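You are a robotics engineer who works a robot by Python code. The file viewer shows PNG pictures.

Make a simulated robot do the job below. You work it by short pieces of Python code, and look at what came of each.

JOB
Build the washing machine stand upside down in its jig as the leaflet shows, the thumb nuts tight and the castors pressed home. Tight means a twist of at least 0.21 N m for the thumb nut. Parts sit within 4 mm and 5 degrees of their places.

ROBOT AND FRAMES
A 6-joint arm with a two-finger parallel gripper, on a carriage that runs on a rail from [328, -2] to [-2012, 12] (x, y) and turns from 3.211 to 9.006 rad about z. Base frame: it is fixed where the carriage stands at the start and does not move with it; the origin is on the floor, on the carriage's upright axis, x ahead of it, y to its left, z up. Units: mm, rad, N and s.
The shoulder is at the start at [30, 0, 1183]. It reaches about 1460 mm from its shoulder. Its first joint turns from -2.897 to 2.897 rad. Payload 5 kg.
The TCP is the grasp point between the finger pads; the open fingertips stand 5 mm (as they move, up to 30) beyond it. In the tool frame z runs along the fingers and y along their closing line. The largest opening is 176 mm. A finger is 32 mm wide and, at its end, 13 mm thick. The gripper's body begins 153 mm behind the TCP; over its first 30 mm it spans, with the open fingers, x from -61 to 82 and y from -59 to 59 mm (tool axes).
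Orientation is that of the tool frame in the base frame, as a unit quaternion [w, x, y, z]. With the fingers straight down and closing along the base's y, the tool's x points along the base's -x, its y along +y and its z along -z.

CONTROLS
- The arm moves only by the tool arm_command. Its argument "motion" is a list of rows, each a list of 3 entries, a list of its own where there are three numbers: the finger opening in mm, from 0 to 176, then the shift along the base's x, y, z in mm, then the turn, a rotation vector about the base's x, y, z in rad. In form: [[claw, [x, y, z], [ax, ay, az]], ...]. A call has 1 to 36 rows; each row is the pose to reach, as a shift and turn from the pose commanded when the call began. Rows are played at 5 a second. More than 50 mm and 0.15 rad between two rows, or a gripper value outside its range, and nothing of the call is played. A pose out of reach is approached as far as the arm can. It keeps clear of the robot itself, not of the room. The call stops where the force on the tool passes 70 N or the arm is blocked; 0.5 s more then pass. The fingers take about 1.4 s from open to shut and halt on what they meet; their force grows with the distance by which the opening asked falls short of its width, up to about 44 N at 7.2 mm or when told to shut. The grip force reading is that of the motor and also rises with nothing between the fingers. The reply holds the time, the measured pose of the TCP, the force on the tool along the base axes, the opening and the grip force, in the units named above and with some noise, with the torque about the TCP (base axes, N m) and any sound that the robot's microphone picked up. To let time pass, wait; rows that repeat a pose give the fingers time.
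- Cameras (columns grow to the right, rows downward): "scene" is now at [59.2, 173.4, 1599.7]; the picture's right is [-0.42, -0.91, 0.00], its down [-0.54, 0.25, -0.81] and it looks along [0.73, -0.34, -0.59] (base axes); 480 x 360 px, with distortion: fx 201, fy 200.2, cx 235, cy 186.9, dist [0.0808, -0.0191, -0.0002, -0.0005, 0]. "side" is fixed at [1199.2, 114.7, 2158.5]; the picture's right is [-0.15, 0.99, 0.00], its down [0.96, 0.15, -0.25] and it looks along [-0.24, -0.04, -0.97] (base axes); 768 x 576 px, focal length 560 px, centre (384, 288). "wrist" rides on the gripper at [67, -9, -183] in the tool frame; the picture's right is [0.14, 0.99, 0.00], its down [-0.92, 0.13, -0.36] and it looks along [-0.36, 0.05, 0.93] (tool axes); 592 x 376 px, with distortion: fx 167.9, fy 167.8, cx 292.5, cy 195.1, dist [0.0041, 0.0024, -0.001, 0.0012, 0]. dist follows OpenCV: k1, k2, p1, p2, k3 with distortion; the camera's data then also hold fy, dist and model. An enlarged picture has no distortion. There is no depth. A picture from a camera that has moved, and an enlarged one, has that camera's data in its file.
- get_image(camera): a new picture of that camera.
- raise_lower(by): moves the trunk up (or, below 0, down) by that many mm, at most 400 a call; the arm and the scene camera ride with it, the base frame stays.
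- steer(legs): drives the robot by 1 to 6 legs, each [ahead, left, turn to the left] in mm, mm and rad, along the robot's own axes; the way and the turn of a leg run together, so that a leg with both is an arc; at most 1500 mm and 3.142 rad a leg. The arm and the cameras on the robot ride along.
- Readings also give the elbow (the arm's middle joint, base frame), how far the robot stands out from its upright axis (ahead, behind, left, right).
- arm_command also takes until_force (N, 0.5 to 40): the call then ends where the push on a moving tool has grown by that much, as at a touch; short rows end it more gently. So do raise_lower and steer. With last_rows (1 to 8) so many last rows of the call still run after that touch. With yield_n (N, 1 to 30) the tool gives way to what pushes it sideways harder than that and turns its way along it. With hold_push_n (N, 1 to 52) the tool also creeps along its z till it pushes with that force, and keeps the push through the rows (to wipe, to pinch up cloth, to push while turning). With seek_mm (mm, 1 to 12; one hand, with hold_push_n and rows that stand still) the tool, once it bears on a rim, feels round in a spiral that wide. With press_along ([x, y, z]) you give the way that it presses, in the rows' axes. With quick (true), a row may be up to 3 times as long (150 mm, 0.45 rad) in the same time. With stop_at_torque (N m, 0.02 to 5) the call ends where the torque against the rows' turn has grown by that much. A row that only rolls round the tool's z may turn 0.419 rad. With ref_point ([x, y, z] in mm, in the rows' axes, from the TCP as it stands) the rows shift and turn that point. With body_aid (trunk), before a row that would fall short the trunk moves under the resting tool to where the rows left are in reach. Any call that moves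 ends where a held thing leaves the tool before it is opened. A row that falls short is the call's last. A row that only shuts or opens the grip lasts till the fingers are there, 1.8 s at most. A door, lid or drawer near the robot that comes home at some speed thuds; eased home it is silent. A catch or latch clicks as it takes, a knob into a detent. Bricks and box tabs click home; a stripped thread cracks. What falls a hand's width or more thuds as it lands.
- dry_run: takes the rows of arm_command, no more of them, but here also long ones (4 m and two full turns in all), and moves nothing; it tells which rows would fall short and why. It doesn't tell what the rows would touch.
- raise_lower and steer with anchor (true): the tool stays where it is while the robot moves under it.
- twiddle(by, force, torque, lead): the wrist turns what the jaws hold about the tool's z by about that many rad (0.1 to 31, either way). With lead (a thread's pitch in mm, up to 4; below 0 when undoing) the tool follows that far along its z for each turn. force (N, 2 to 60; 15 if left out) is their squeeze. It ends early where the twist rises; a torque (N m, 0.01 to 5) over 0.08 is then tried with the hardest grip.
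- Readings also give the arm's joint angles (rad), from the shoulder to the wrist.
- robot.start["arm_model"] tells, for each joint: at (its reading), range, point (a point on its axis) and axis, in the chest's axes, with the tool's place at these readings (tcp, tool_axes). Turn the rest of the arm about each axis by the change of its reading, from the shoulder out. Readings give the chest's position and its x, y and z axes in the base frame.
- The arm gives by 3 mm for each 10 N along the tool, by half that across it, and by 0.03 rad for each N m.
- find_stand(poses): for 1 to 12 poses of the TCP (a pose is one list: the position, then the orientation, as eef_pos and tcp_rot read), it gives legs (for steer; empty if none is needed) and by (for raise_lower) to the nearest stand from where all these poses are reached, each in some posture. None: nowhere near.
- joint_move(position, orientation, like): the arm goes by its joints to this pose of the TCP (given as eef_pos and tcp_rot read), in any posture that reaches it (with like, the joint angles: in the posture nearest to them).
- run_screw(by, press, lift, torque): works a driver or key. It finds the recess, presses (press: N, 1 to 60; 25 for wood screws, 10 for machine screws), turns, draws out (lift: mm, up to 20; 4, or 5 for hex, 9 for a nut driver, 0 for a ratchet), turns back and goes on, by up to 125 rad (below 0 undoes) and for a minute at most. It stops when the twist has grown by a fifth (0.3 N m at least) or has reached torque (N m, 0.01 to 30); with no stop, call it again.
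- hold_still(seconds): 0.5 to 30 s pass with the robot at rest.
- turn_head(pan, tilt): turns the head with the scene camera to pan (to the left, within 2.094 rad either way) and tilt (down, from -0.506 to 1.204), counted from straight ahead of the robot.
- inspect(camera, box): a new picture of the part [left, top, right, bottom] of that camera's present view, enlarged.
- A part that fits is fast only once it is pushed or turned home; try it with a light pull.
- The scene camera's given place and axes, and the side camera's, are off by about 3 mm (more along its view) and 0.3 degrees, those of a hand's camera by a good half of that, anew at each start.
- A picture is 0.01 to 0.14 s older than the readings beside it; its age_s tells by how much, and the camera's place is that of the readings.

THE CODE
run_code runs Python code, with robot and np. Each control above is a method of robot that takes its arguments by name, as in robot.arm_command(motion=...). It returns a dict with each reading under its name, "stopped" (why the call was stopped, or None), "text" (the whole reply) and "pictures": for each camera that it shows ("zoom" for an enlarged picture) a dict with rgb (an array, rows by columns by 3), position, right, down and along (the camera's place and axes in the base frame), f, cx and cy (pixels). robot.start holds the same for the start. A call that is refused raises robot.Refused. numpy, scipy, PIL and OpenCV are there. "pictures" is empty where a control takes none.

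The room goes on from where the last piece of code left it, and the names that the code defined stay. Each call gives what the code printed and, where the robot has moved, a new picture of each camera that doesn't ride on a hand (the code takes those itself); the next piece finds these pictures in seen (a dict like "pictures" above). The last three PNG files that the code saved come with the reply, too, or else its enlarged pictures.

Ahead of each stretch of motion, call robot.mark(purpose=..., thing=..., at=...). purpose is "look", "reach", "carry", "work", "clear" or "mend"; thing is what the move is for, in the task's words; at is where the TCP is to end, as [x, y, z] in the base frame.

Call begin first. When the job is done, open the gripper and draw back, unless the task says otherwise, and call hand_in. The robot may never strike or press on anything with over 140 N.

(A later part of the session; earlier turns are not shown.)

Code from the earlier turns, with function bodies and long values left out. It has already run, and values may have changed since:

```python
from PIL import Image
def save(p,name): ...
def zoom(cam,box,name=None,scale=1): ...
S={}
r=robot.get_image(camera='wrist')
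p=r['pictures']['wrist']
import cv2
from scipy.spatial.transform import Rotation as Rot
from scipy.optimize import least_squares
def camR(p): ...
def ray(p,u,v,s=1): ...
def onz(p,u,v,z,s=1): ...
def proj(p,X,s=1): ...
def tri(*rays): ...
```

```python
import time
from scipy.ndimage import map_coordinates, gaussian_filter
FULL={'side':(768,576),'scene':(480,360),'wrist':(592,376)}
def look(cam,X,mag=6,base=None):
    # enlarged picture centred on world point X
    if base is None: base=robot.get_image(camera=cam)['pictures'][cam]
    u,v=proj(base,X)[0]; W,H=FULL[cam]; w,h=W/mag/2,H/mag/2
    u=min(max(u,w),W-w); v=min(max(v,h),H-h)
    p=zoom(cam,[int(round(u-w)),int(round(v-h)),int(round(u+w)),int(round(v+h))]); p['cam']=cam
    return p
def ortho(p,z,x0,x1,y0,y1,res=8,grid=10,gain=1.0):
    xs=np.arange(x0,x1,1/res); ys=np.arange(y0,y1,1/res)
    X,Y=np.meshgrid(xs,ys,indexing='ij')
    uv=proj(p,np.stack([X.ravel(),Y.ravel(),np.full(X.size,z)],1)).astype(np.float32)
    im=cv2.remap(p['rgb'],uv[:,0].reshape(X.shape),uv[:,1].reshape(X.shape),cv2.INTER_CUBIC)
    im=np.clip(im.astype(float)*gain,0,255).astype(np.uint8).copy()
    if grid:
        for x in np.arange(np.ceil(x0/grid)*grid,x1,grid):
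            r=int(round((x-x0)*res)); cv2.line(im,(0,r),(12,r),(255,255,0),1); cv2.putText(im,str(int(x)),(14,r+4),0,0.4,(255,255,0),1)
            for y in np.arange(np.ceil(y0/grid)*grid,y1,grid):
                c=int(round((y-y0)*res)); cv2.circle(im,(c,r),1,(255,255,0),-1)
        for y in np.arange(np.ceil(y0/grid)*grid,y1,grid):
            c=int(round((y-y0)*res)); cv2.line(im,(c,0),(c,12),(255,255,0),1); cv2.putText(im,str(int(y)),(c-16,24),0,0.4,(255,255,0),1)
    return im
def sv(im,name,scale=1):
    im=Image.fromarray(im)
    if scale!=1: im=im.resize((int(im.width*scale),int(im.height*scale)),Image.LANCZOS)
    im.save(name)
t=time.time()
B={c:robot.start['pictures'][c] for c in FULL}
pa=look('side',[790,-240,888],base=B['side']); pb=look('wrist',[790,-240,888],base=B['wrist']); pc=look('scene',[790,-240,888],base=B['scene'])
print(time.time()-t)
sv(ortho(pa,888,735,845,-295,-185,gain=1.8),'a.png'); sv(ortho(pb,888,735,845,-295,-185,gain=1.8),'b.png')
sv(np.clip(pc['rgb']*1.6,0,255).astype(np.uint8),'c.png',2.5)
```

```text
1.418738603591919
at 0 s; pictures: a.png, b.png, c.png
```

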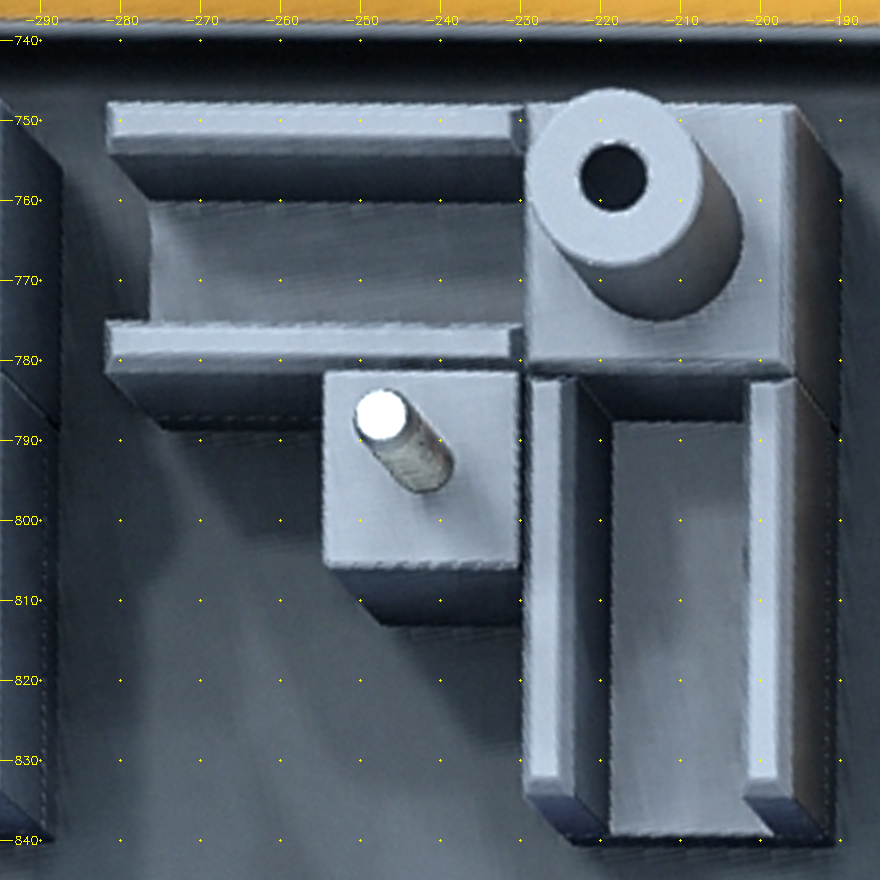

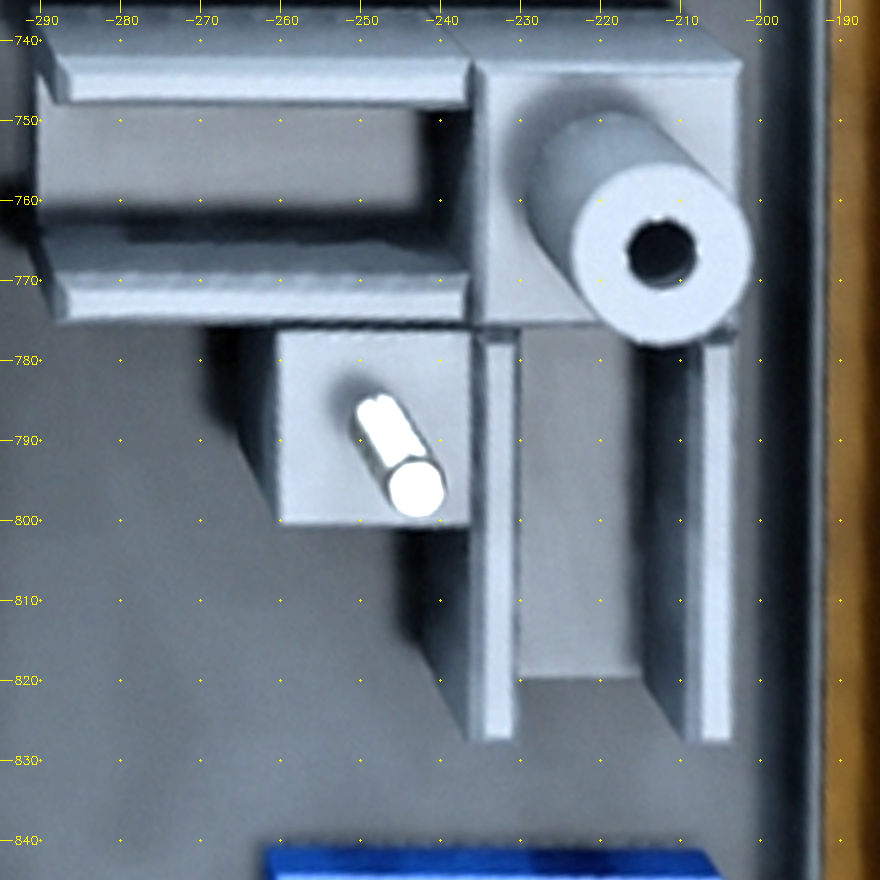

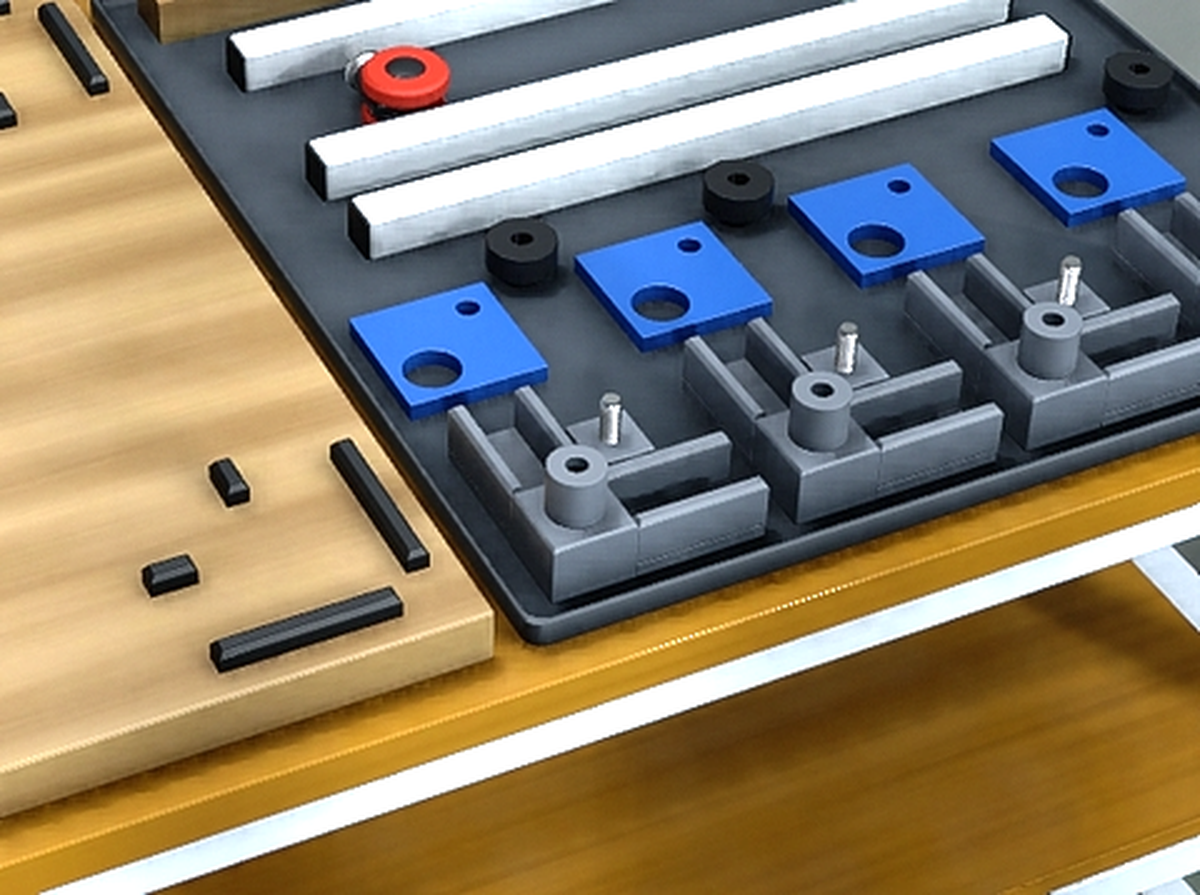

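```python
def gray(p,ch=None):
    a=p['rgb'].astype(float)
    return a.mean(2) if ch is None else a@np.array(ch,float)
def samp(G,uv): return map_coordinates(G,[uv[...,1],uv[...,0]],order=1,mode='nearest')
def circfit(p,X,r,sign,search=3.0,ch=None,sig=0.8,arc=None,fixr=False):
    # circle in plane z=X[2]; sign=+1: brighter outside, -1: darker outside, 0: either
    G=gaussian_filter(gray(p,ch),sig); X=np.array(X,float)
    th=np.linspace(0,2*np.pi,72,endpoint=False) if arc is None else np.linspace(arc[0],arc[1],48)
    n=np.stack([np.cos(th),np.sin(th),0*th],1)
    def val(P): return samp(G,proj(p,P.reshape(-1,3))).reshape(P.shape[:-1])
    g=np.arange(-search,search+.01,0.33); D=np.array([[a,b,0] for a in g for b in g])
    P=X+D[:,None,:]
    d=val(P+n*(r+.45))-val(P+n*(r-.45)); d=np.abs(d) if sign==0 else d*sign
    sc=np.sqrt(np.clip(d,0,None)).mean(1); c=X+D[sc.argmax()]
    for w in (1.0,0.6):
        s=np.arange(-w,w+.001,0.04)
        P=c+n[:,None,:]*(r+s)[None,:,None]
        d=val(P+n[:,None,:]*.2)-val(P-n[:,None,:]*.2); d=np.abs(d) if sign==0 else d*sign
        k=d.argmax(1); ok=(k>0)&(k<len(s)-1)&(d.max(1)>0.15*np.median(d.max(1)))
        E=P[np.arange(len(th)),k][ok]
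        if fixr: f=least_squares(lambda q:np.hypot(E[:,0]-q[0],E[:,1]-q[1])-r,[c[0],c[1]],loss='cauchy',f_scale=.12)
        else: f=least_squares(lambda q:np.hypot(E[:,0]-q[0],E[:,1]-q[1])-q[2],[c[0],c[1],r],loss='cauchy',f_scale=.12)
        c=np.array([f.x[0],f.x[1],X[2]]); r=r if fixr else f.x[2]
    return c,r,float(np.median(np.abs(f.fun))),float(ok.mean())
F0={'boss4':([763.8,-214.9,908.7],4.25,1),'boss3':([763,-314.4,908.9],4.25,1),'boss2':([762.2,-413.7,909.6],4.25,1),'boss1':([761.5,-513.2,909.6],4.25,1),
'pb4':([875.5,-211.3,872.2],12,-1),'pb3':([875,-310,872.4],12,-1),'pb2':([874.3,-409,872.4],12,-1),'pb1':([873,-515,872.4],12,-1),
'ps4':([904,-240.4,872],5,-1),'ps3':([903.3,-339.8,872],5,-1),'ps2':([902.5,-439,872],5,-1),'ps1':([902,-544,872],5,-1),
'nut4':([923,-272.9,883.4],4,1),'nut3':([922,-372.7,883.5],4,1),'nut1':([920.4,-571.3,884],4,1),'rack':([1157.8,-341.7,888.2],4.5,1)}
F0['pb1']=(tri(ray(S['d1'],401,600,1.5),ray(S['s1'],783,279,2.5))[0],12,-1); F0['ps1']=(tri(ray(S['d1'],259,690,1.5),ray(S['s1'],801,230,2.5))[0],5,-1)
F0['pb2']=(tri(ray(S['d1'],786,659,1.5),ray(S['s1'],589,335,2.5))[0],12,-1); F0['ps2']=(tri(ray(S['d1'],645,750,1.5),ray(S['s1'],611,283,2.5))[0],5,-1)
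OBS=[]
raw={}
for nm,(X,r,sg) in F0.items():
    for cam in FULL:
        p=look(cam,X,base=B[cam])
        ch=None
        if nm[0]=='p': ch=[-1,0,1]; sg=1
        c,rr,e,ok=circfit(p,X,r,sg,search=7,ch=ch)
        raw[nm,cam]=(p,c,rr)
        print(nm,cam,c-X,round(rr,2),round(e,2),round(ok,2))
```

```text
boss4 side [0.54 1.96 0.  ] 4.19 0.07 1.0
boss4 scene [ 0.33 -2.21  0.  ] 3.93 0.15 0.94
boss4 wrist [-4.08 -4.01  0.  ] 4.14 0.07 1.0
boss3 side [0.79 2.17 0.  ] 4.18 0.05 1.0
boss3 scene [ 0.44 -2.83  0.  ] 3.96 0.14 0.92
boss3 wrist [-4.06 -3.18  0.  ] 4.16 0.07 1.0
boss2 side [1.21 2.51 0.  ] 4.19 0.05 1.0
boss2 scene [ 0.51 -2.95  0.  ] 3.98 0.24 0.83
boss2 wrist [-4.37 -2.53  0.  ] 4.13 0.06 1.0
boss1 side [1.26 2.79 0.  ] 4.18 0.07 1.0
boss1 scene [ 0.54 -3.58  0.  ] 3.74 0.18 0.92
boss1 wrist [-4.45 -1.41  0.  ] 4.09 0.05 1.0
pb4 side [0.62 2.05 0.  ] 11.5 0.09 1.0
pb4 scene [-0.47 -1.95  0.  ] 11.47 0.16 0.79
pb4 wrist [-6.08 -4.72  0.  ] 11.4 0.09 0.96
pb3 side [0.57 1.54 0.  ] 11.52 0.08 1.0
pb3 scene [-0.34 -3.17  0.  ] 11.49 0.19 0.82
pb3 wrist [-6.35 -4.57  0.  ] 11.35 0.11 0.97
pb2 side [1.01 2.4  0.  ] 11.5 0.08 1.0
pb2 scene [ 0.35 -3.02  0.  ] 11.42 0.2 0.81
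pb2 wrist [-5.98 -3.01  0.  ] 11.39 0.1 0.96
pb1 side [0.91 2.49 0.  ] 11.54 0.08 0.99
pb1 scene [ 0.3  -3.67  0.  ] 11.4 0.21 0.78
pb1 wrist [-6.33 -1.95  0.  ] 11.41 0.09 1.0
ps4 side [0.67 2.04 0.  ] 4.69 0.06 1.0
ps4 scene [-0.01 -1.96  0.  ] 4.33 0.14 0.81
ps4 wrist [-5.99 -4.43  0.  ] 4.55 0.1 1.0
ps3 side [0.72 2.19 0.  ] 4.7 0.08 1.0
ps3 scene [ 0.44 -2.55  0.  ] 4.37 0.24 0.72
ps3 wrist [-6.13 -3.51  0.  ] 4.57 0.09 0.99
ps2 side [1.06 2.46 0.  ] 4.71 0.07 1.0
ps2 scene [ 0.59 -3.06  0.  ] 4.44 0.19 0.81
ps2 wrist [-6.29 -2.71  0.  ] 4.61 0.1 1.0
ps1 side [1.16 2.81 0.  ] 4.71 0.08 1.0
ps1 scene [ 1.17 -3.88  0.  ] 4.4 0.18 0.68
ps1 wrist [-6.14 -1.26  0.  ] 4.65 0.1 1.0
nut4 side [0.27 1.86 0.  ] 4.62 0.1 1.0
nut4 scene [ 0.08 -2.65  0.  ] 4.27 0.18 0.76
nut4 wrist [-6.98 -4.69  0.  ] 4.41 0.1 1.0
nut3 side [0.62 2.44 0.  ] 4.58 0.09 0.99
nut3 scene [ 0.96 -2.6   0.  ] 4.05 0.22 0.74
nut3 wrist [-6.78 -3.29  0.  ] 4.4 0.1 1.0
nut1 side [1.03 2.99 0.  ] 4.57 0.08 1.0
nut1 scene [ 0.88 -4.22  0.  ] 3.86 0.2 0.64
nut1 wrist [-7.   -0.83  0.  ] 4.33 0.12 0.96
rack side [0.62 2.01 0.  ] 4.41 0.04 1.0
rack scene [ 0.6  -1.92  0.  ] 4.42 0.16 0.76
rack wrist [7.37 6.31 0.  ] 4.25 0.2 0.64
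at 0 s; pictures: 068_zoom.png, 069_zoom.png, 070_zoom.png
```

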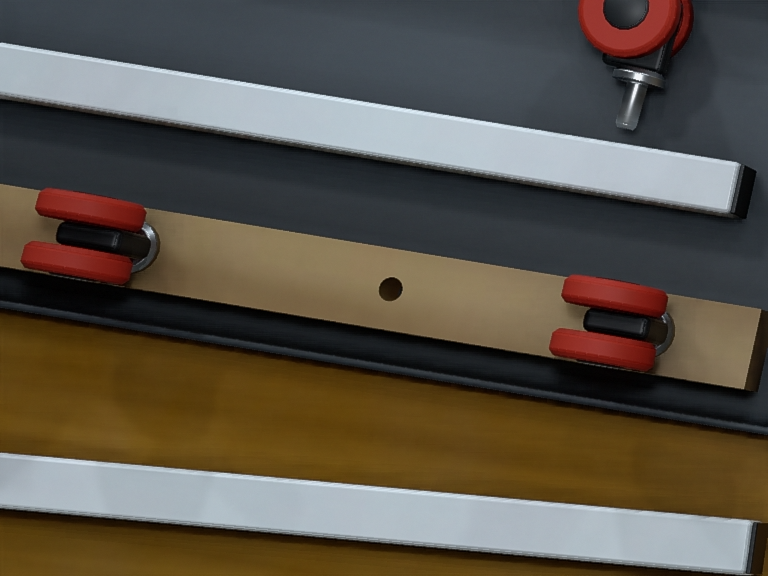

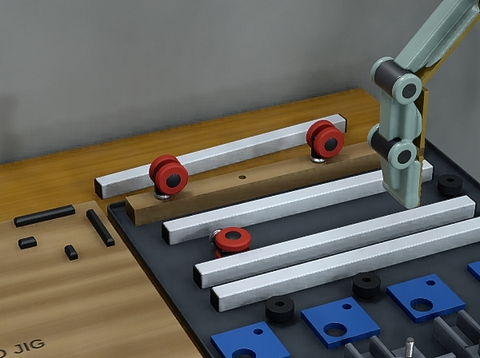

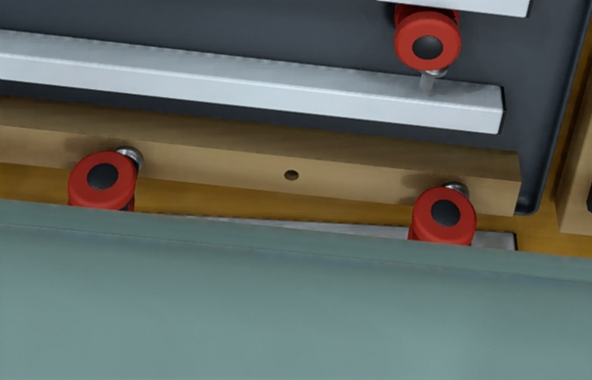

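```python
OBS=[]; PTS={}
CORR={c:np.zeros(6) for c in FULL}
def addobs(p,name,X,sig_px=0.7):
    # p: raw picture; X: any 3D point on the observed ray in picture q's geometry (q=p or cal(p))
    uv=proj(p,X)[0]; p0=p.get('raw',p)
    OBS.append(dict(cam=p['cam'],pos=np.array(p0['position'],float),R=camR(p0),name=name,n=np.array([(uv[0]-p['cx'])/p['f'],(uv[1]-p['cy'])/p['f']]),sig=sig_px/p['f']))
    PTS.setdefault(name,np.array(X,float))
def corrcam(pos,R,c):
    return pos+R.T@c[:3], Rot.from_rotvec(c[3:]).as_matrix()@R
def cal(p,cam=None):
    p0=p.get('raw',p); cam=cam or p0['cam']; q=dict(p0); pos,R=corrcam(np.array(p0['position'],float),camR(p0),CORR[cam])
    q.update(position=pos,right=R[0],down=R[1],along=R[2],raw=p0,cam=cam); return q
PRI={'side':np.array([3,3,5,.0052,.0052,.0052]),'scene':np.array([3,3,5,.0052,.0052,.0052]),'wrist':np.array([1.7,1.7,2.8,.003,.003,.003])}
SAMEZ=[['boss1','boss2','boss3','boss4'],['pb1','pb2','pb3','pb4','ps1','ps2','ps3','ps4'],['nut1','nut3','nut4']]
EXTRA=[]
def BA(verbose=True):
    names=sorted({o['name'] for o in OBS}); ix={n:i for i,n in enumerate(names)}; cams=list(FULL)
    pos=np.array([o['pos'] for o in OBS]); R=np.array([o['R'] for o in OBS]); n=np.array([o['n'] for o in OBS]); sg=np.array([o['sig'] for o in OBS])
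    ci=np.array([cams.index(o['cam']) for o in OBS]); pi=np.array([ix[o['name']] for o in OBS])
    def res(x):
        C=x[:18].reshape(3,6); P=x[18:].reshape(-1,3)
        c=np.einsum('nij,nj->ni',R,P[pi]-pos)-C[ci,:3]
        c=np.einsum('nij,nj->ni',Rot.from_rotvec(C[:,3:]).as_matrix()[ci],c)
        r=[((c[:,:2]/c[:,2:]-n)/sg[:,None]).ravel()]
        r+=[C[i]/PRI[cams[i]] for i in range(3)]
        for g in SAMEZ:
            z=np.array([P[ix[k],2] for k in g if k in ix]); r.append((z-z.mean())/0.1)
        r.append(((P-P0)/100).ravel())
        for e in EXTRA: r.append(np.atleast_1d(e({k:P[ix[k]] for k in names},dict(zip(cams,C)))))
        return np.concatenate(r)
    P0=np.array([PTS[k] for k in names])
    x0=np.concatenate([np.concatenate([CORR[c] for c in cams]),P0.ravel()])
    f=least_squares(res,x0,loss='soft_l1',f_scale=2,x_scale='jac')
    for i,c in enumerate(cams): CORR[c]=f.x[6*i:6*i+6]
    for k in names: PTS[k]=f.x[18+3*ix[k]:21+3*ix[k]]
    cov=np.linalg.pinv(f.jac.T@f.jac); sd=np.sqrt(np.diag(cov))
    r=f.fun[:2*len(OBS)].reshape(-1,2)
    if verbose:
        for i,c in enumerate(cams): print(c,CORR[c][:3],np.degrees(CORR[c][3:]),'sd',sd[6*i:6*i+3],np.degrees(sd[6*i+3:6*i+6]),'rms',np.sqrt((r[ci==i]**2).mean()).round(2))
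        for o,e in zip(OBS,r):
            if np.abs(e).max()>3: print(' out',o['cam'],o['name'],e)
    return {k:(PTS[k],sd[18+3*ix[k]:21+3*ix[k]]) for k in names}
for (nm,cam),(p,c,rr) in raw.items():
    if nm=='rack' and cam=='wrist': continue
    addobs(p,nm,c,0.4)
out=BA()
for k,v in out.items(): print(k,*v)
for c in FULL: B[c]['cam']=c
J={}
for nm,X in dict(NR=[770,-130,880],NL=[770,250,880],FR=[1160,-130,880],FL=[1160,250,880]).items():
    for cam in FULL: J[nm,cam]=look(cam,X,base=B[cam])
def jv(cam,z):
    o=lambda k,x,y: ortho(cal(J[k,cam]),z,x,x+110,y,y+110,res=5,gain=1.5)
    return np.vstack([np.hstack([o('NR',720,-180),o('NL',720,215)]),np.hstack([o('FR',1115,-180),o('FL',1115,215)])])
sv(jv('side',876),'a.png'); sv(jv('wrist',876),'b.png'); sv(jv('scene',876),'c.png')
```

```text
side [-0.15  0.04 -1.52] [-0.06  0.1  -0.  ] sd [2.52 2.66 4.05] [0.13 0.12 0.12] rms 0.16
scene [0.02 0.5  2.41] [ 0.27 -0.08 -0.05] sd [2.14 2.26 3.12] [0.12 0.12 0.11] rms 0.35
wrist [ 0.15 -0.08 -0.53] [0.03 0.04 0.06] sd [1.57 1.53 2.22] [0.14 0.1  0.11] rms 0.26
boss1 [ 759.41 -517.34  903.75] [2.1  2.18 2.99]
boss2 [ 760.12 -417.35  903.76] [2.06 1.93 2.99]
boss3 [ 760.8  -317.36  903.77] [2.03 1.75 2.98]
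boss4 [ 761.45 -217.39  903.77] [2.03 1.66 2.98]
nut1 [ 918.97 -576.28  876.77] [2.39 2.46 3.16]
nut3 [ 920.3  -376.35  876.77] [2.29 1.97 3.16]
nut4 [ 920.94 -276.37  876.76] [2.28 1.83 3.16]
pb1 [ 871.54 -514.09  865.51] [2.28 2.27 3.19]
pb2 [ 872.17 -414.11  865.51] [2.24 2.02 3.18]
pb3 [ 872.85 -314.11  865.52] [2.21 1.85 3.18]
pb4 [ 873.43 -214.07  865.52] [2.21 1.76 3.18]
ps1 [ 900.39 -543.25  865.53] [2.35 2.37 3.19]
ps2 [ 900.97 -443.37  865.52] [2.3  2.11 3.19]
ps3 [ 901.61 -343.3   865.52] [2.27 1.91 3.19]
ps4 [ 902.28 -243.32  865.52] [2.26 1.8  3.19]
rack [1157.74 -345.96  879.68] [2.84 2.17 3.51]
at 0 s; pictures: a.png, b.png, c.png
```

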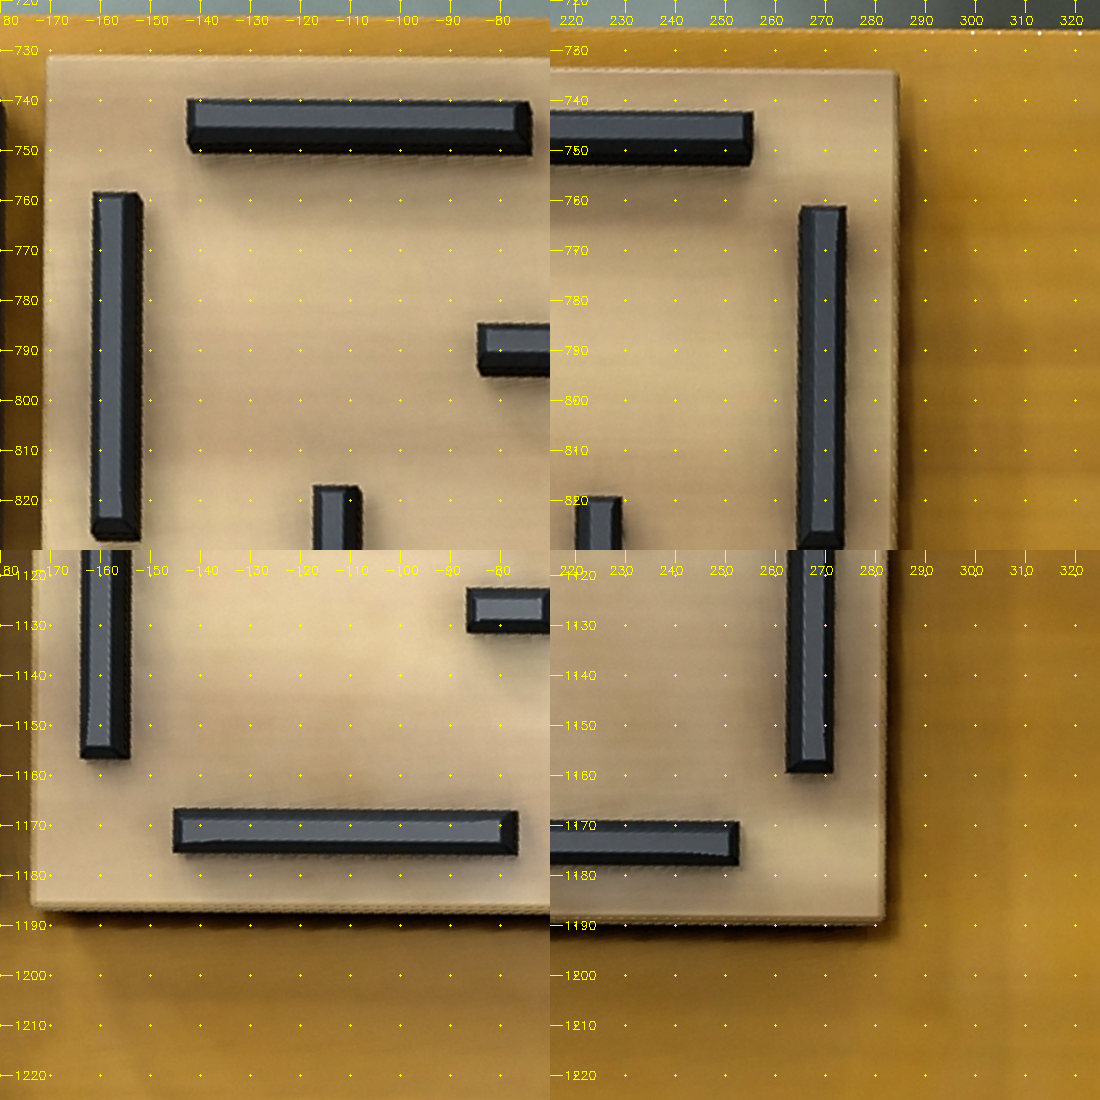

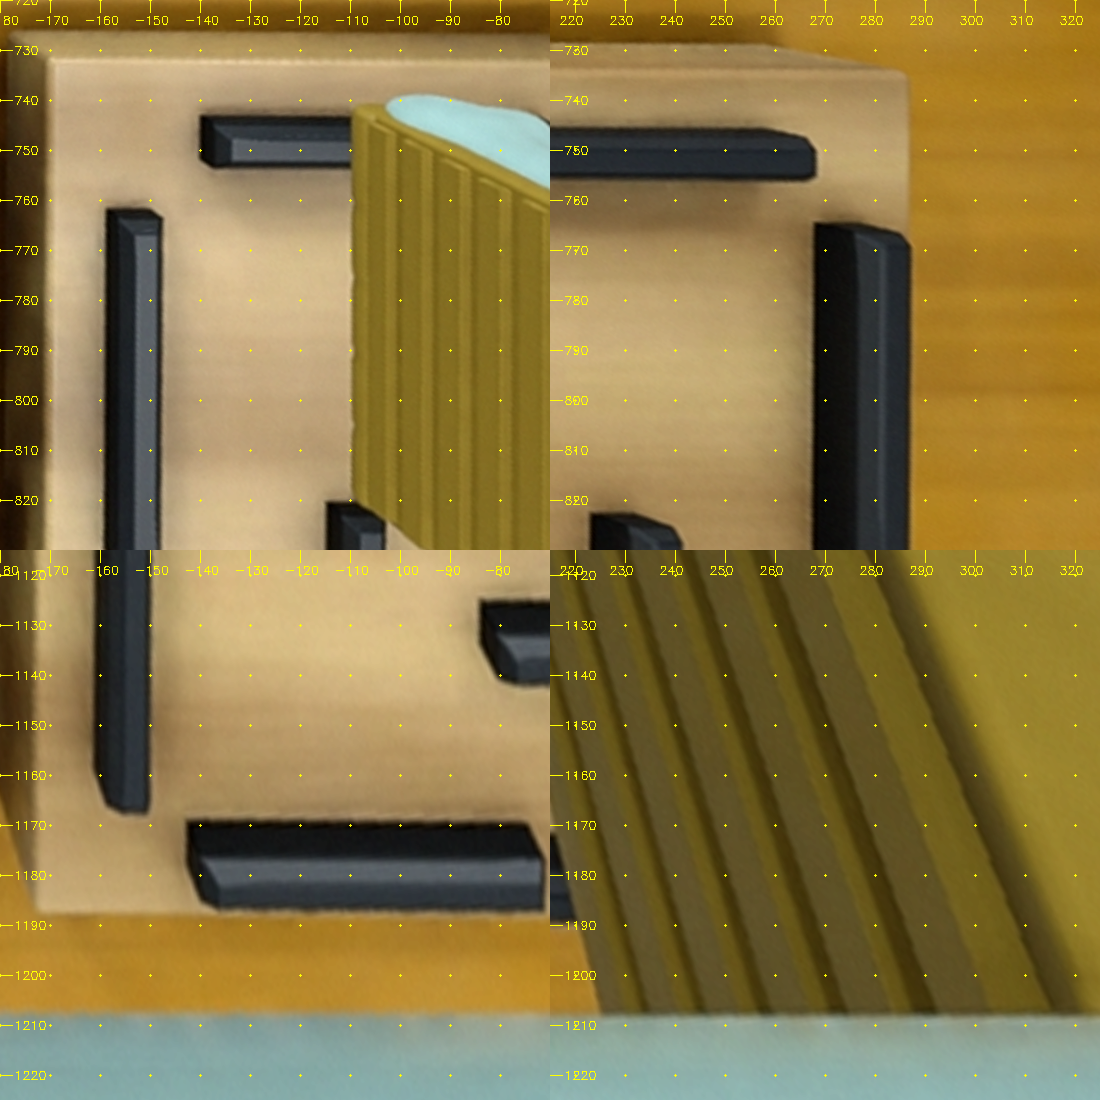

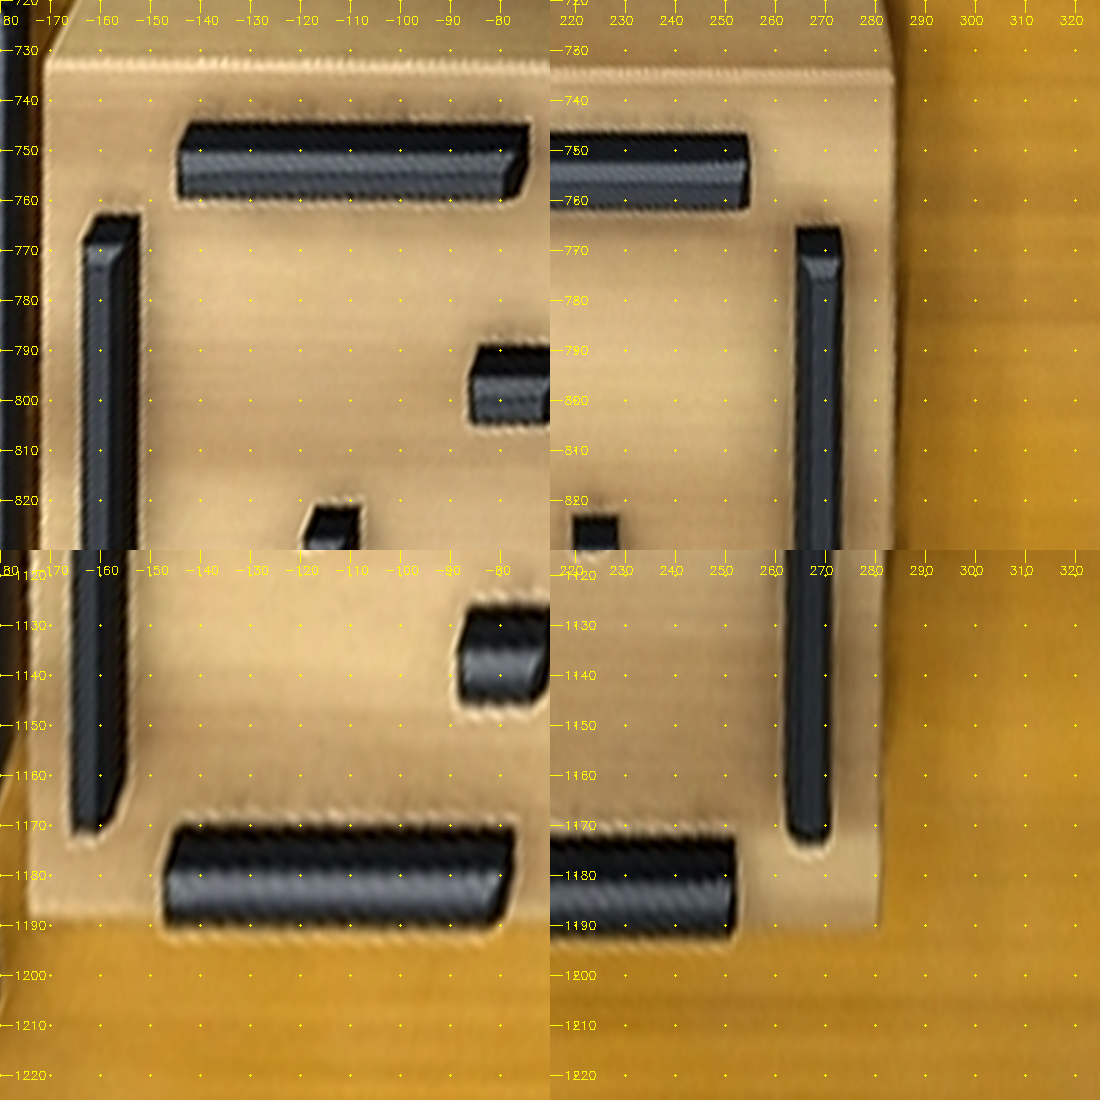

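```python
def Rz(a): return Rot.from_rotvec([0,0,a]).as_matrix()
R0=np.diag([-1.,1,-1])
def RD(psi_deg): return Rz(np.radians(psi_deg))@R0
def quat(R):
    q=Rot.from_matrix(R).as_quat(); return [float(q[3]),float(q[0]),float(q[1]),float(q[2])]
poses=[[761,-217,920]+quat(RD(0)),[760,-517,920]+quat(RD(0)),[1235,-420,890]+quat(RD(-90)),[1235,-420,1000]+quat(RD(-90)),[1152,244,1020]+quat(RD(-90)),[770,55,900]+quat(RD(90)),[1157,-570,1020]+quat(RD(-90)),[772,246,1000]+quat(RD(0))]
r=robot.find_stand(poses=poses); print(r['text'])
T1=look('side',[1100,-300,878],mag=3.5,base=B['side']); T2=look('side',[1100,-530,878],mag=3.5,base=B['side'])
sv(ortho(cal(T1),878,950,1270,-420,-190,res=3.5,gain=1.2),'a.png'); sv(ortho(cal(T2),878,950,1270,-650,-420,res=3.5,gain=1.2),'b.png')
L=zoom('scene',[90,210,130,240],'c.png',2.5)
```

```text
legs: [[305.6, -1.8, 0.0]]
by: 0.0
at 0 s; pictures: scene, side, a.png, b.png, c.png
```

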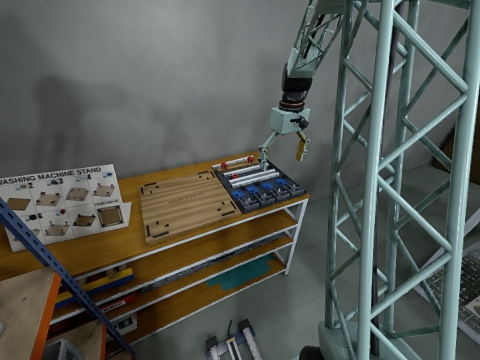

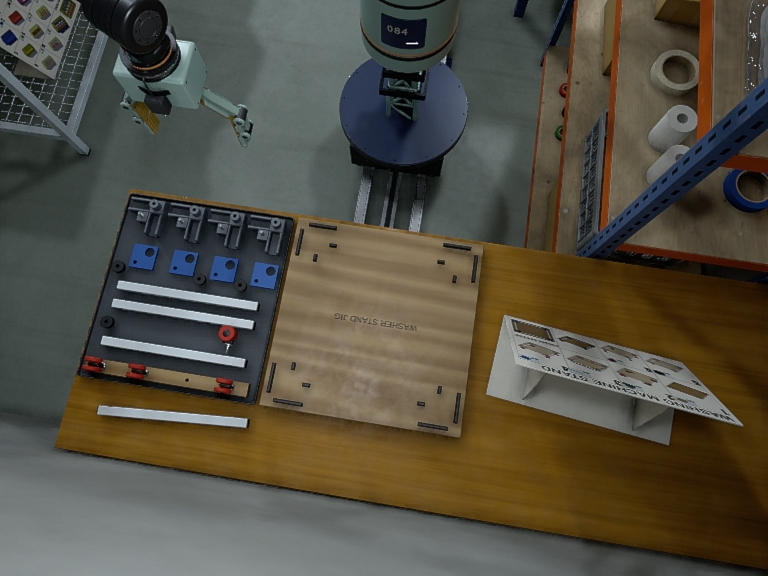

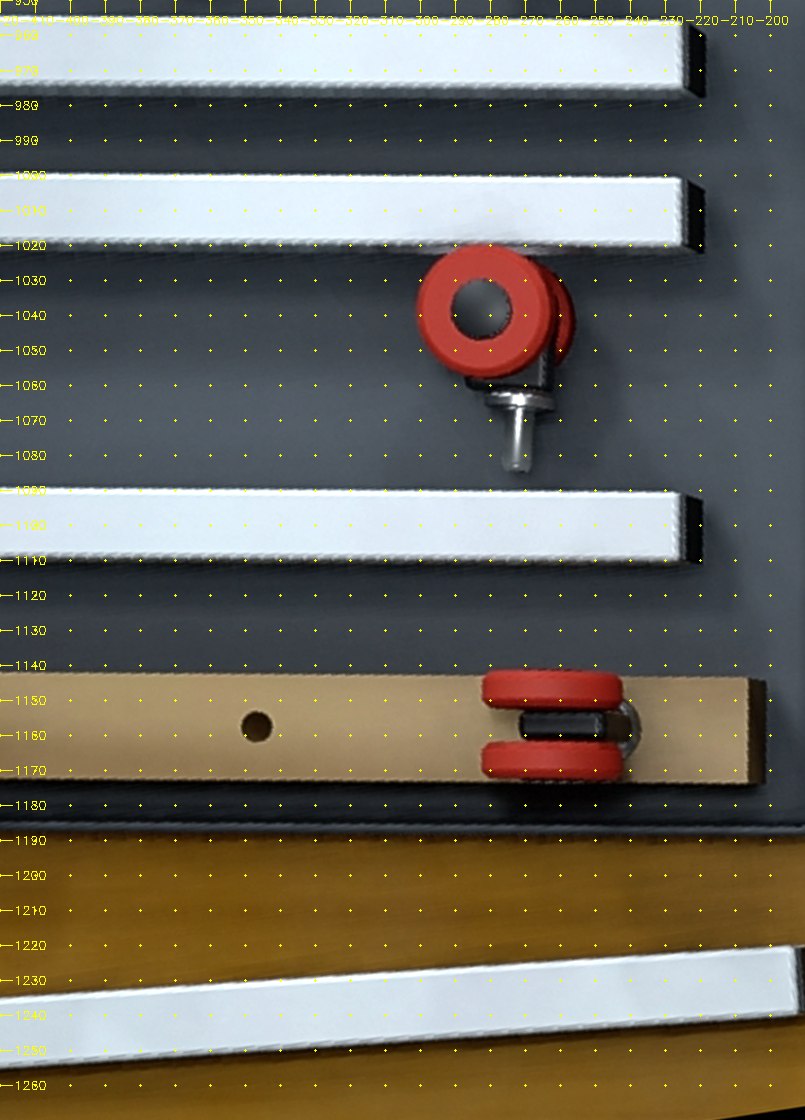

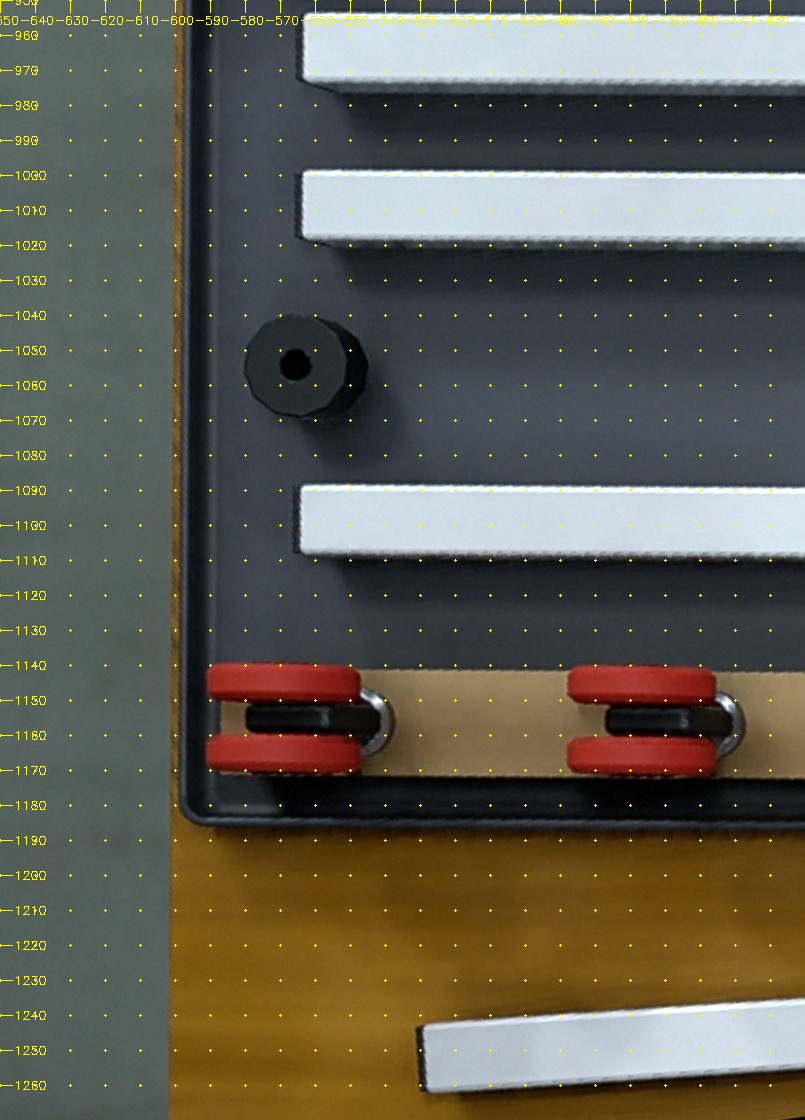

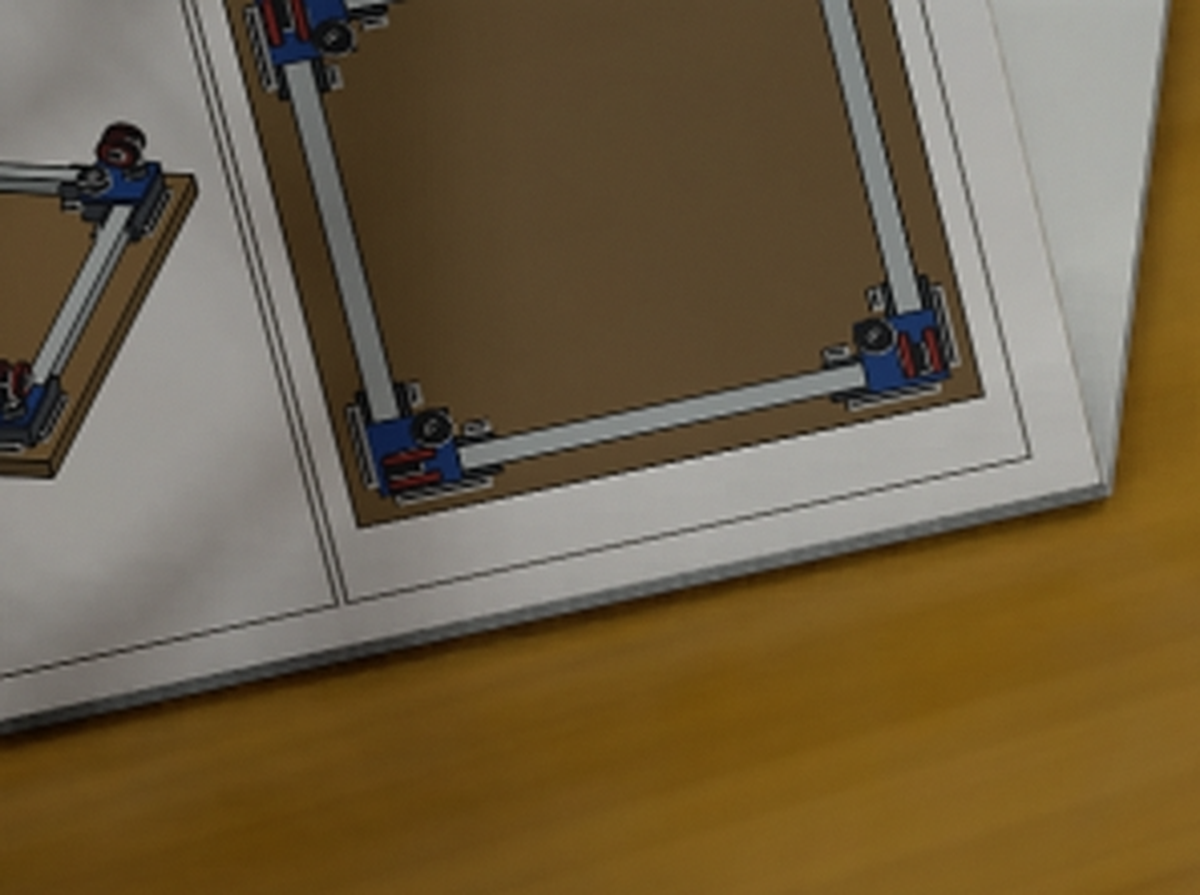

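```python
from scipy.spatial.transform import Slerp
# nominal hand camera mount, from the start readings
_w=robot.start['pictures']['wrist']; _am=robot.start['arm_model']
_tcp=np.array([682.0,-342.6,1144.6]); _Rt=R0@np.eye(3)
MOUNT_R=camR(_w)@_Rt      # camera axes (rows) in tool axes
MOUNT_P=_Rt.T@(np.array(_w['position'])-_tcp)
print(MOUNT_P,MOUNT_R)
ST={}
def tcp_from(p):
    p=p.get('raw',p); Rt=camR(p).T@MOUNT_R; return np.array(p['position'])-Rt@MOUNT_P,Rt
def here():
    r=robot.get_image(camera='wrist'); p=r['pictures']['wrist']; p['cam']='wrist'; B['wrist']=p
    ST['p'],ST['R']=tcp_from(p); return ST['p'],ST['R']
def psi_of(R):
    M=R@R0.T; return np.degrees(np.arctan2(M[1,0]-M[0,1],M[0,0]+M[1,1]))
def show(r):
    q=r['tcp_rot']; R=Rot.from_quat([q[1],q[2],q[3],q[0]]).as_matrix()
    print('t',r['clock'],'pos',r['eef_pos'],'psi %.1f'%psi_of(R),'z',R[:,2].round(3).tolist(),'F',r['contact_force'],'T',r['wrist_torque'],'open',r['opening'],'grip',r['grip_force'],'stopped',r['stopped'])
    for l in r['text'].split('\n'):
        if not any(l.startswith(k) for k in('clock','eef_pos','tcp_rot','contact_force','wrist_torque','opening','grip_force','joint angles','elbow','trunk travel','robot x','stands out','chest ','head pan')): print('   |',l)
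GR={'o':176.}
def plan(p0,Rs,pts,R1=None,o0=None,o1=None,v=46,w=0.14,acc=16,rad=45,span=(0,1),ospan=(0,1),rv=None,vend=None):
    P=[np.array(p0,float)]+[np.array(q,float) for q in pts]
    D=[P[0]]
    for i in range(1,len(P)-1):
        a,b,c=P[i-1],P[i],P[i+1]; la,lc=np.linalg.norm(b-a),np.linalg.norm(c-b)
        ra=min(rad,la*(0.7 if i==1 else .5)); rc=min(rad*1.5,lc*.5) if i<len(P)-2 else min(rad,lc*.7)
        if i>1: ra=min(rad*1.5,la*.5)
        s=b+(a-b)/max(la,1e-6)*ra; e=b+(c-b)/max(lc,1e-6)*rc
        for t in np.linspace(0,1,20): D.append((1-t)**2*s+2*t*(1-t)*b+t*t*e)
    D.append(P[-1]); D=np.array(D); s=np.r_[0,np.cumsum(np.linalg.norm(np.diff(D,axis=0),axis=1)+1e-6)]
    N=600; u=np.linspace(0,1,N); X=np.stack([np.interp(u*s[-1],s,D[:,k]) for k in range(3)],1)
    if rv is None: rv=Rot.from_matrix((Rs if R1 is None else R1)@Rs.T).as_rotvec()
    def ramp(sp):
        f=np.clip((u-sp[0])/(sp[1]-sp[0]),0,1); return 0.6*f+0.4*(3*f*f-2*f**3)
    fr=ramp(span); ang=np.linalg.norm(rv)
    ds=np.maximum(np.linalg.norm(np.diff(X,axis=0),axis=1)/v,np.diff(fr)*ang/w)+1e-9
    L=np.r_[0,np.cumsum(ds)]; a=acc/v
    vel=np.minimum(1,np.minimum(np.sqrt(2*a*L+0.003),np.sqrt(2*a*(L[-1]-L)+0.003)))
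    T=np.r_[0,np.cumsum(ds/((vel[1:]+vel[:-1])/2))]; n=max(1,int(np.ceil(T[-1])))
    if o0 is not None and o1 is not None and abs(o1-o0)>1: n=max(n,int(np.ceil(abs(o1-o0)/25)))
    tt=np.arange(1,n+1)/n*T[-1]; uu=np.interp(tt,T,u); fo=ramp(ospan)
    out=[]
    for x in uu:
        o=o1 if (o0 is None) else o0+(o1-o0)*np.interp(x,u,fo)
        out.append((float(o),np.array([np.interp(x,u,X[:,k]) for k in range(3)]),rv*np.interp(x,u,fr)))
    return out
def rows_of(pl,p0): return [[round(o,2),(p-p0).round(3).tolist(),np.round(r,5).tolist()] for o,p,r in pl]
def go(pts,R1=None,o=None,dry=False,hold=0,kw={},ramp_o=False,**k):
    p0,Rs=here(); o=GR['o'] if o is None else o
    pl=plan(p0,Rs,pts,R1,GR['o'] if ramp_o else None,o,**k); rows=rows_of(pl,p0); rows+=[rows[-1]]*hold
    if dry:
        print(len(rows),robot.dry_run(motion=rows[:36])['text']); return
    assert len(rows)<=36,len(rows)
    r=robot.arm_command(motion=rows,**kw); GR['o']=o; show(r); here()
    print('   at',ST['p'],'err',ST['p']-np.array(pts[-1]),'rot err deg',np.degrees(Rot.from_matrix(ST['R']@(Rs if R1 is None else R1).T).as_rotvec()))
    return r
robot.mark(purpose='reach',thing='corner piece',at=[761,-217,915])
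r=robot.steer(legs=[[260,-1.5,0]]); show(r); print(r['robot x, y, heading'],r['joint angles'])
print(here())
go([[761.4,-217.4,1000]],RD(-0.4),o=44,dry=True)
```

```text
[  66.9   -9.3 -183.1] [[ 0.14  0.99 -0.  ]
 [-0.92  0.13 -0.36]
 [-0.36  0.05  0.93]]
t 2.1 pos [940.0, -344.6, 1144.3] psi -0.2 z [-0.002, -0.002, -1.0] F [0.0, 0.1, -0.6] T [-0.04, 0.05, 0.03] open 176.1 grip 0.2 stopped None
[256.1, -1.0, -0.003] [0.483, 0.483, 0.0, 1.765, 0.0, 0.894, -0.483]
(array([ 940.22, -345.85, 1143.65]), array([[-1.,  0.,  0.],
       [ 0.,  1., -0.],
       [-0., -0., -1.]]))
9 every row is in reach
at 2 s; pictures: scene, side
```

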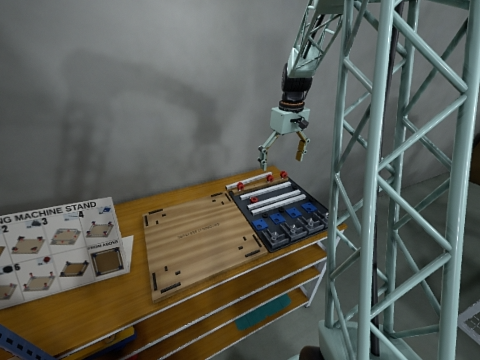

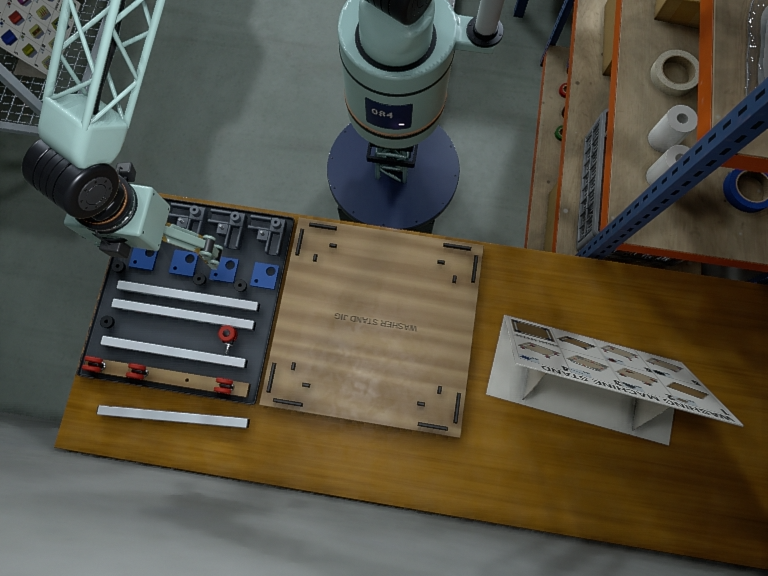

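```python
def refresh(*cams):
    for c in cams or FULL:
        p=robot.get_image(camera=c)['pictures'][c]; p['cam']=c; B[c]=p
def lk(cam,X,mag=6): return cal(look(cam,X,mag,base=B[cam]))
SPEC={'boss':(4.17,1,None),'pb':(11.5,1,[-1,0,1]),'ps':(4.68,1,[-1,0,1]),'nut':(4.5,1,None),'rack':(4.4,1,None)}
def observe(cam,names,search=2.5,add=True,sig=0.45,mag=6):
    for nm in names:
        r,sg,ch=SPEC[[k for k in SPEC if nm.startswith(k)][0]]; X=PTS[nm]
        uv=proj(B[cam],X)[0]; W,H=FULL[cam]
        if not(5<uv[0]<W-5 and 5<uv[1]<H-5): print(nm,'out of view'); continue
        p=lk(cam,X,mag)
        try: c,rr,e,ok=circfit(p,X,r,sg,search=search,ch=ch)
        except Exception as ex: print(nm,'fail'); continue
        good=ok>(0.6 if cam=='scene' else 0.8) and e<(0.25 if cam=='scene' else 0.14) and abs(rr-r)<0.55
        print(nm,cam,c-X,round(rr,2),round(e,2),round(ok,2),'' if good else 'REJ')
        if good and add: addobs(p,nm,c,sig)
refresh()
observe('wrist',list(PTS)); observe('scene',list(PTS))
out=BA()
for k,v in out.items(): print(k,*v)
zoom('scene',[0,230,80,305],'a.png',2.5)
zoom('scene',[70,225,140,290],'b.png',2.5)
```

```text
boss4 wrist [ 1.45 -1.8   0.  ] 4.21 0.04 1.0 
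boss3 wrist [ 1.33 -1.37  0.  ] 4.23 0.04 1.0 
boss2 wrist [ 1.16 -1.18  0.  ] 4.23 0.04 1.0 
boss1 wrist [ 1.11 -1.01  0.  ] 4.24 0.04 1.0 
pb4 wrist [ 1.19 -2.    0.  ] 11.41 0.07 0.86 
pb3 wrist [ 1.06 -1.85  0.  ] 11.34 0.1 1.0 
pb2 wrist [ 0.95 -1.24  0.  ] 11.45 0.09 1.0 
pb1 wrist [ 0.84 -1.33  0.  ] 11.62 0.07 0.93 
ps4 wrist [ 0.94 -1.96  0.  ] 4.52 0.07 0.9 
ps3 wrist [ 0.91 -1.61  0.  ] 4.54 0.06 1.0 
ps2 wrist [ 0.9  -1.28  0.  ] 4.6 0.09 1.0 
ps1 wrist [ 0.73 -1.46  0.  ] 4.7 0.08 1.0 
nut4 wrist [ 0.99 -1.93  0.  ] 4.67 0.12 0.99 
nut3 wrist [ 0.86 -1.51  0.  ] 4.65 0.09 0.99 
nut1 wrist [ 0.73 -1.43  0.  ] 4.56 0.08 1.0 
rack wrist [ 0.92 -1.76  0.  ] 4.39 0.07 1.0 
boss4 scene [-0.01  0.32  0.  ] 4.08 0.09 1.0 
boss3 scene [0.16 0.43 0.  ] 4.05 0.14 0.99 
boss2 scene [0.25 0.64 0.  ] 4.08 0.11 0.96 
boss1 scene [0.83 1.24 0.  ] 3.57 0.14 0.88 REJ
pb4 scene [0.22 0.31 0.  ] 11.51 0.14 0.94 
pb3 scene [0.39 0.12 0.  ] 11.62 0.18 0.89 
pb2 scene [0.19 0.38 0.  ] 11.42 0.15 0.93 
pb1 scene [0.44 0.47 0.  ] 11.6 0.17 0.81 
ps4 scene [0.27 0.08 0.  ] 4.53 0.19 0.93 
ps3 scene [0.09 0.42 0.  ] 4.52 0.15 0.83 
ps2 scene [0.27 0.48 0.  ] 4.48 0.19 0.78 
ps1 scene [-0.03  0.36  0.  ] 4.41 0.13 0.75 
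nut4 scene [0.16 0.19 0.  ] 4.26 0.13 0.92 
nut3 scene [0.43 0.48 0.  ] 4.2 0.17 0.85 
nut1 scene [0.22 0.47 0.  ] 4.13 0.23 0.83 
rack scene [-0.01  0.51  0.  ] 4.03 0.23 0.85 
side [-2.18  4.29 -3.26] [-0.21 -0.02 -0.33] sd [2.07 2.75 2.3 ] [0.1  0.09 0.03] rms 0.28
scene [-2.68 -2.34 -2.25] [ 0.59 -0.29 -0.16] sd [1.73 1.97 2.17] [0.05 0.05 0.04] rms 0.69
wrist [ 0.13 -2.43 -0.16] [-0.18  0.05 -0.29] sd [1.44 1.85 2.15] [0.05 0.05 0.02] rms 0.54
boss1 [ 755.24 -518.38  900.29] [1.97 1.51 2.1 ]
boss2 [ 756.53 -418.04  900.3 ] [1.97 1.49 2.1 ]
boss3 [ 757.86 -317.65  900.31] [1.97 1.49 2.1 ]
boss4 [ 759.12 -217.31  900.29] [1.97 1.5  2.1 ]
nut1 [ 914.95 -578.65  872.51] [1.97 1.53 2.12]
nut3 [ 917.55 -377.86  872.51] [1.96 1.5  2.12]
nut4 [ 918.82 -277.51  872.49] [1.96 1.5  2.12]
pb1 [ 867.68 -515.89  861.34] [1.98 1.52 2.12]
pb2 [ 868.94 -415.45  861.34] [1.97 1.5  2.12]
pb3 [ 870.26 -315.15  861.34] [1.97 1.5  2.12]
pb4 [ 871.49 -214.62  861.34] [1.97 1.51 2.12]
ps1 [ 896.43 -545.36  861.34] [1.98 1.52 2.12]
ps2 [ 897.69 -444.98  861.33] [1.97 1.51 2.12]
ps3 [ 898.92 -344.56  861.32] [1.97 1.5  2.12]
ps4 [ 900.21 -244.18  861.33] [1.96 1.5  2.12]
rack [1156.29 -348.79  874.68] [1.95 1.5  2.18]
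at 2 s; pictures: a.png, b.png
```

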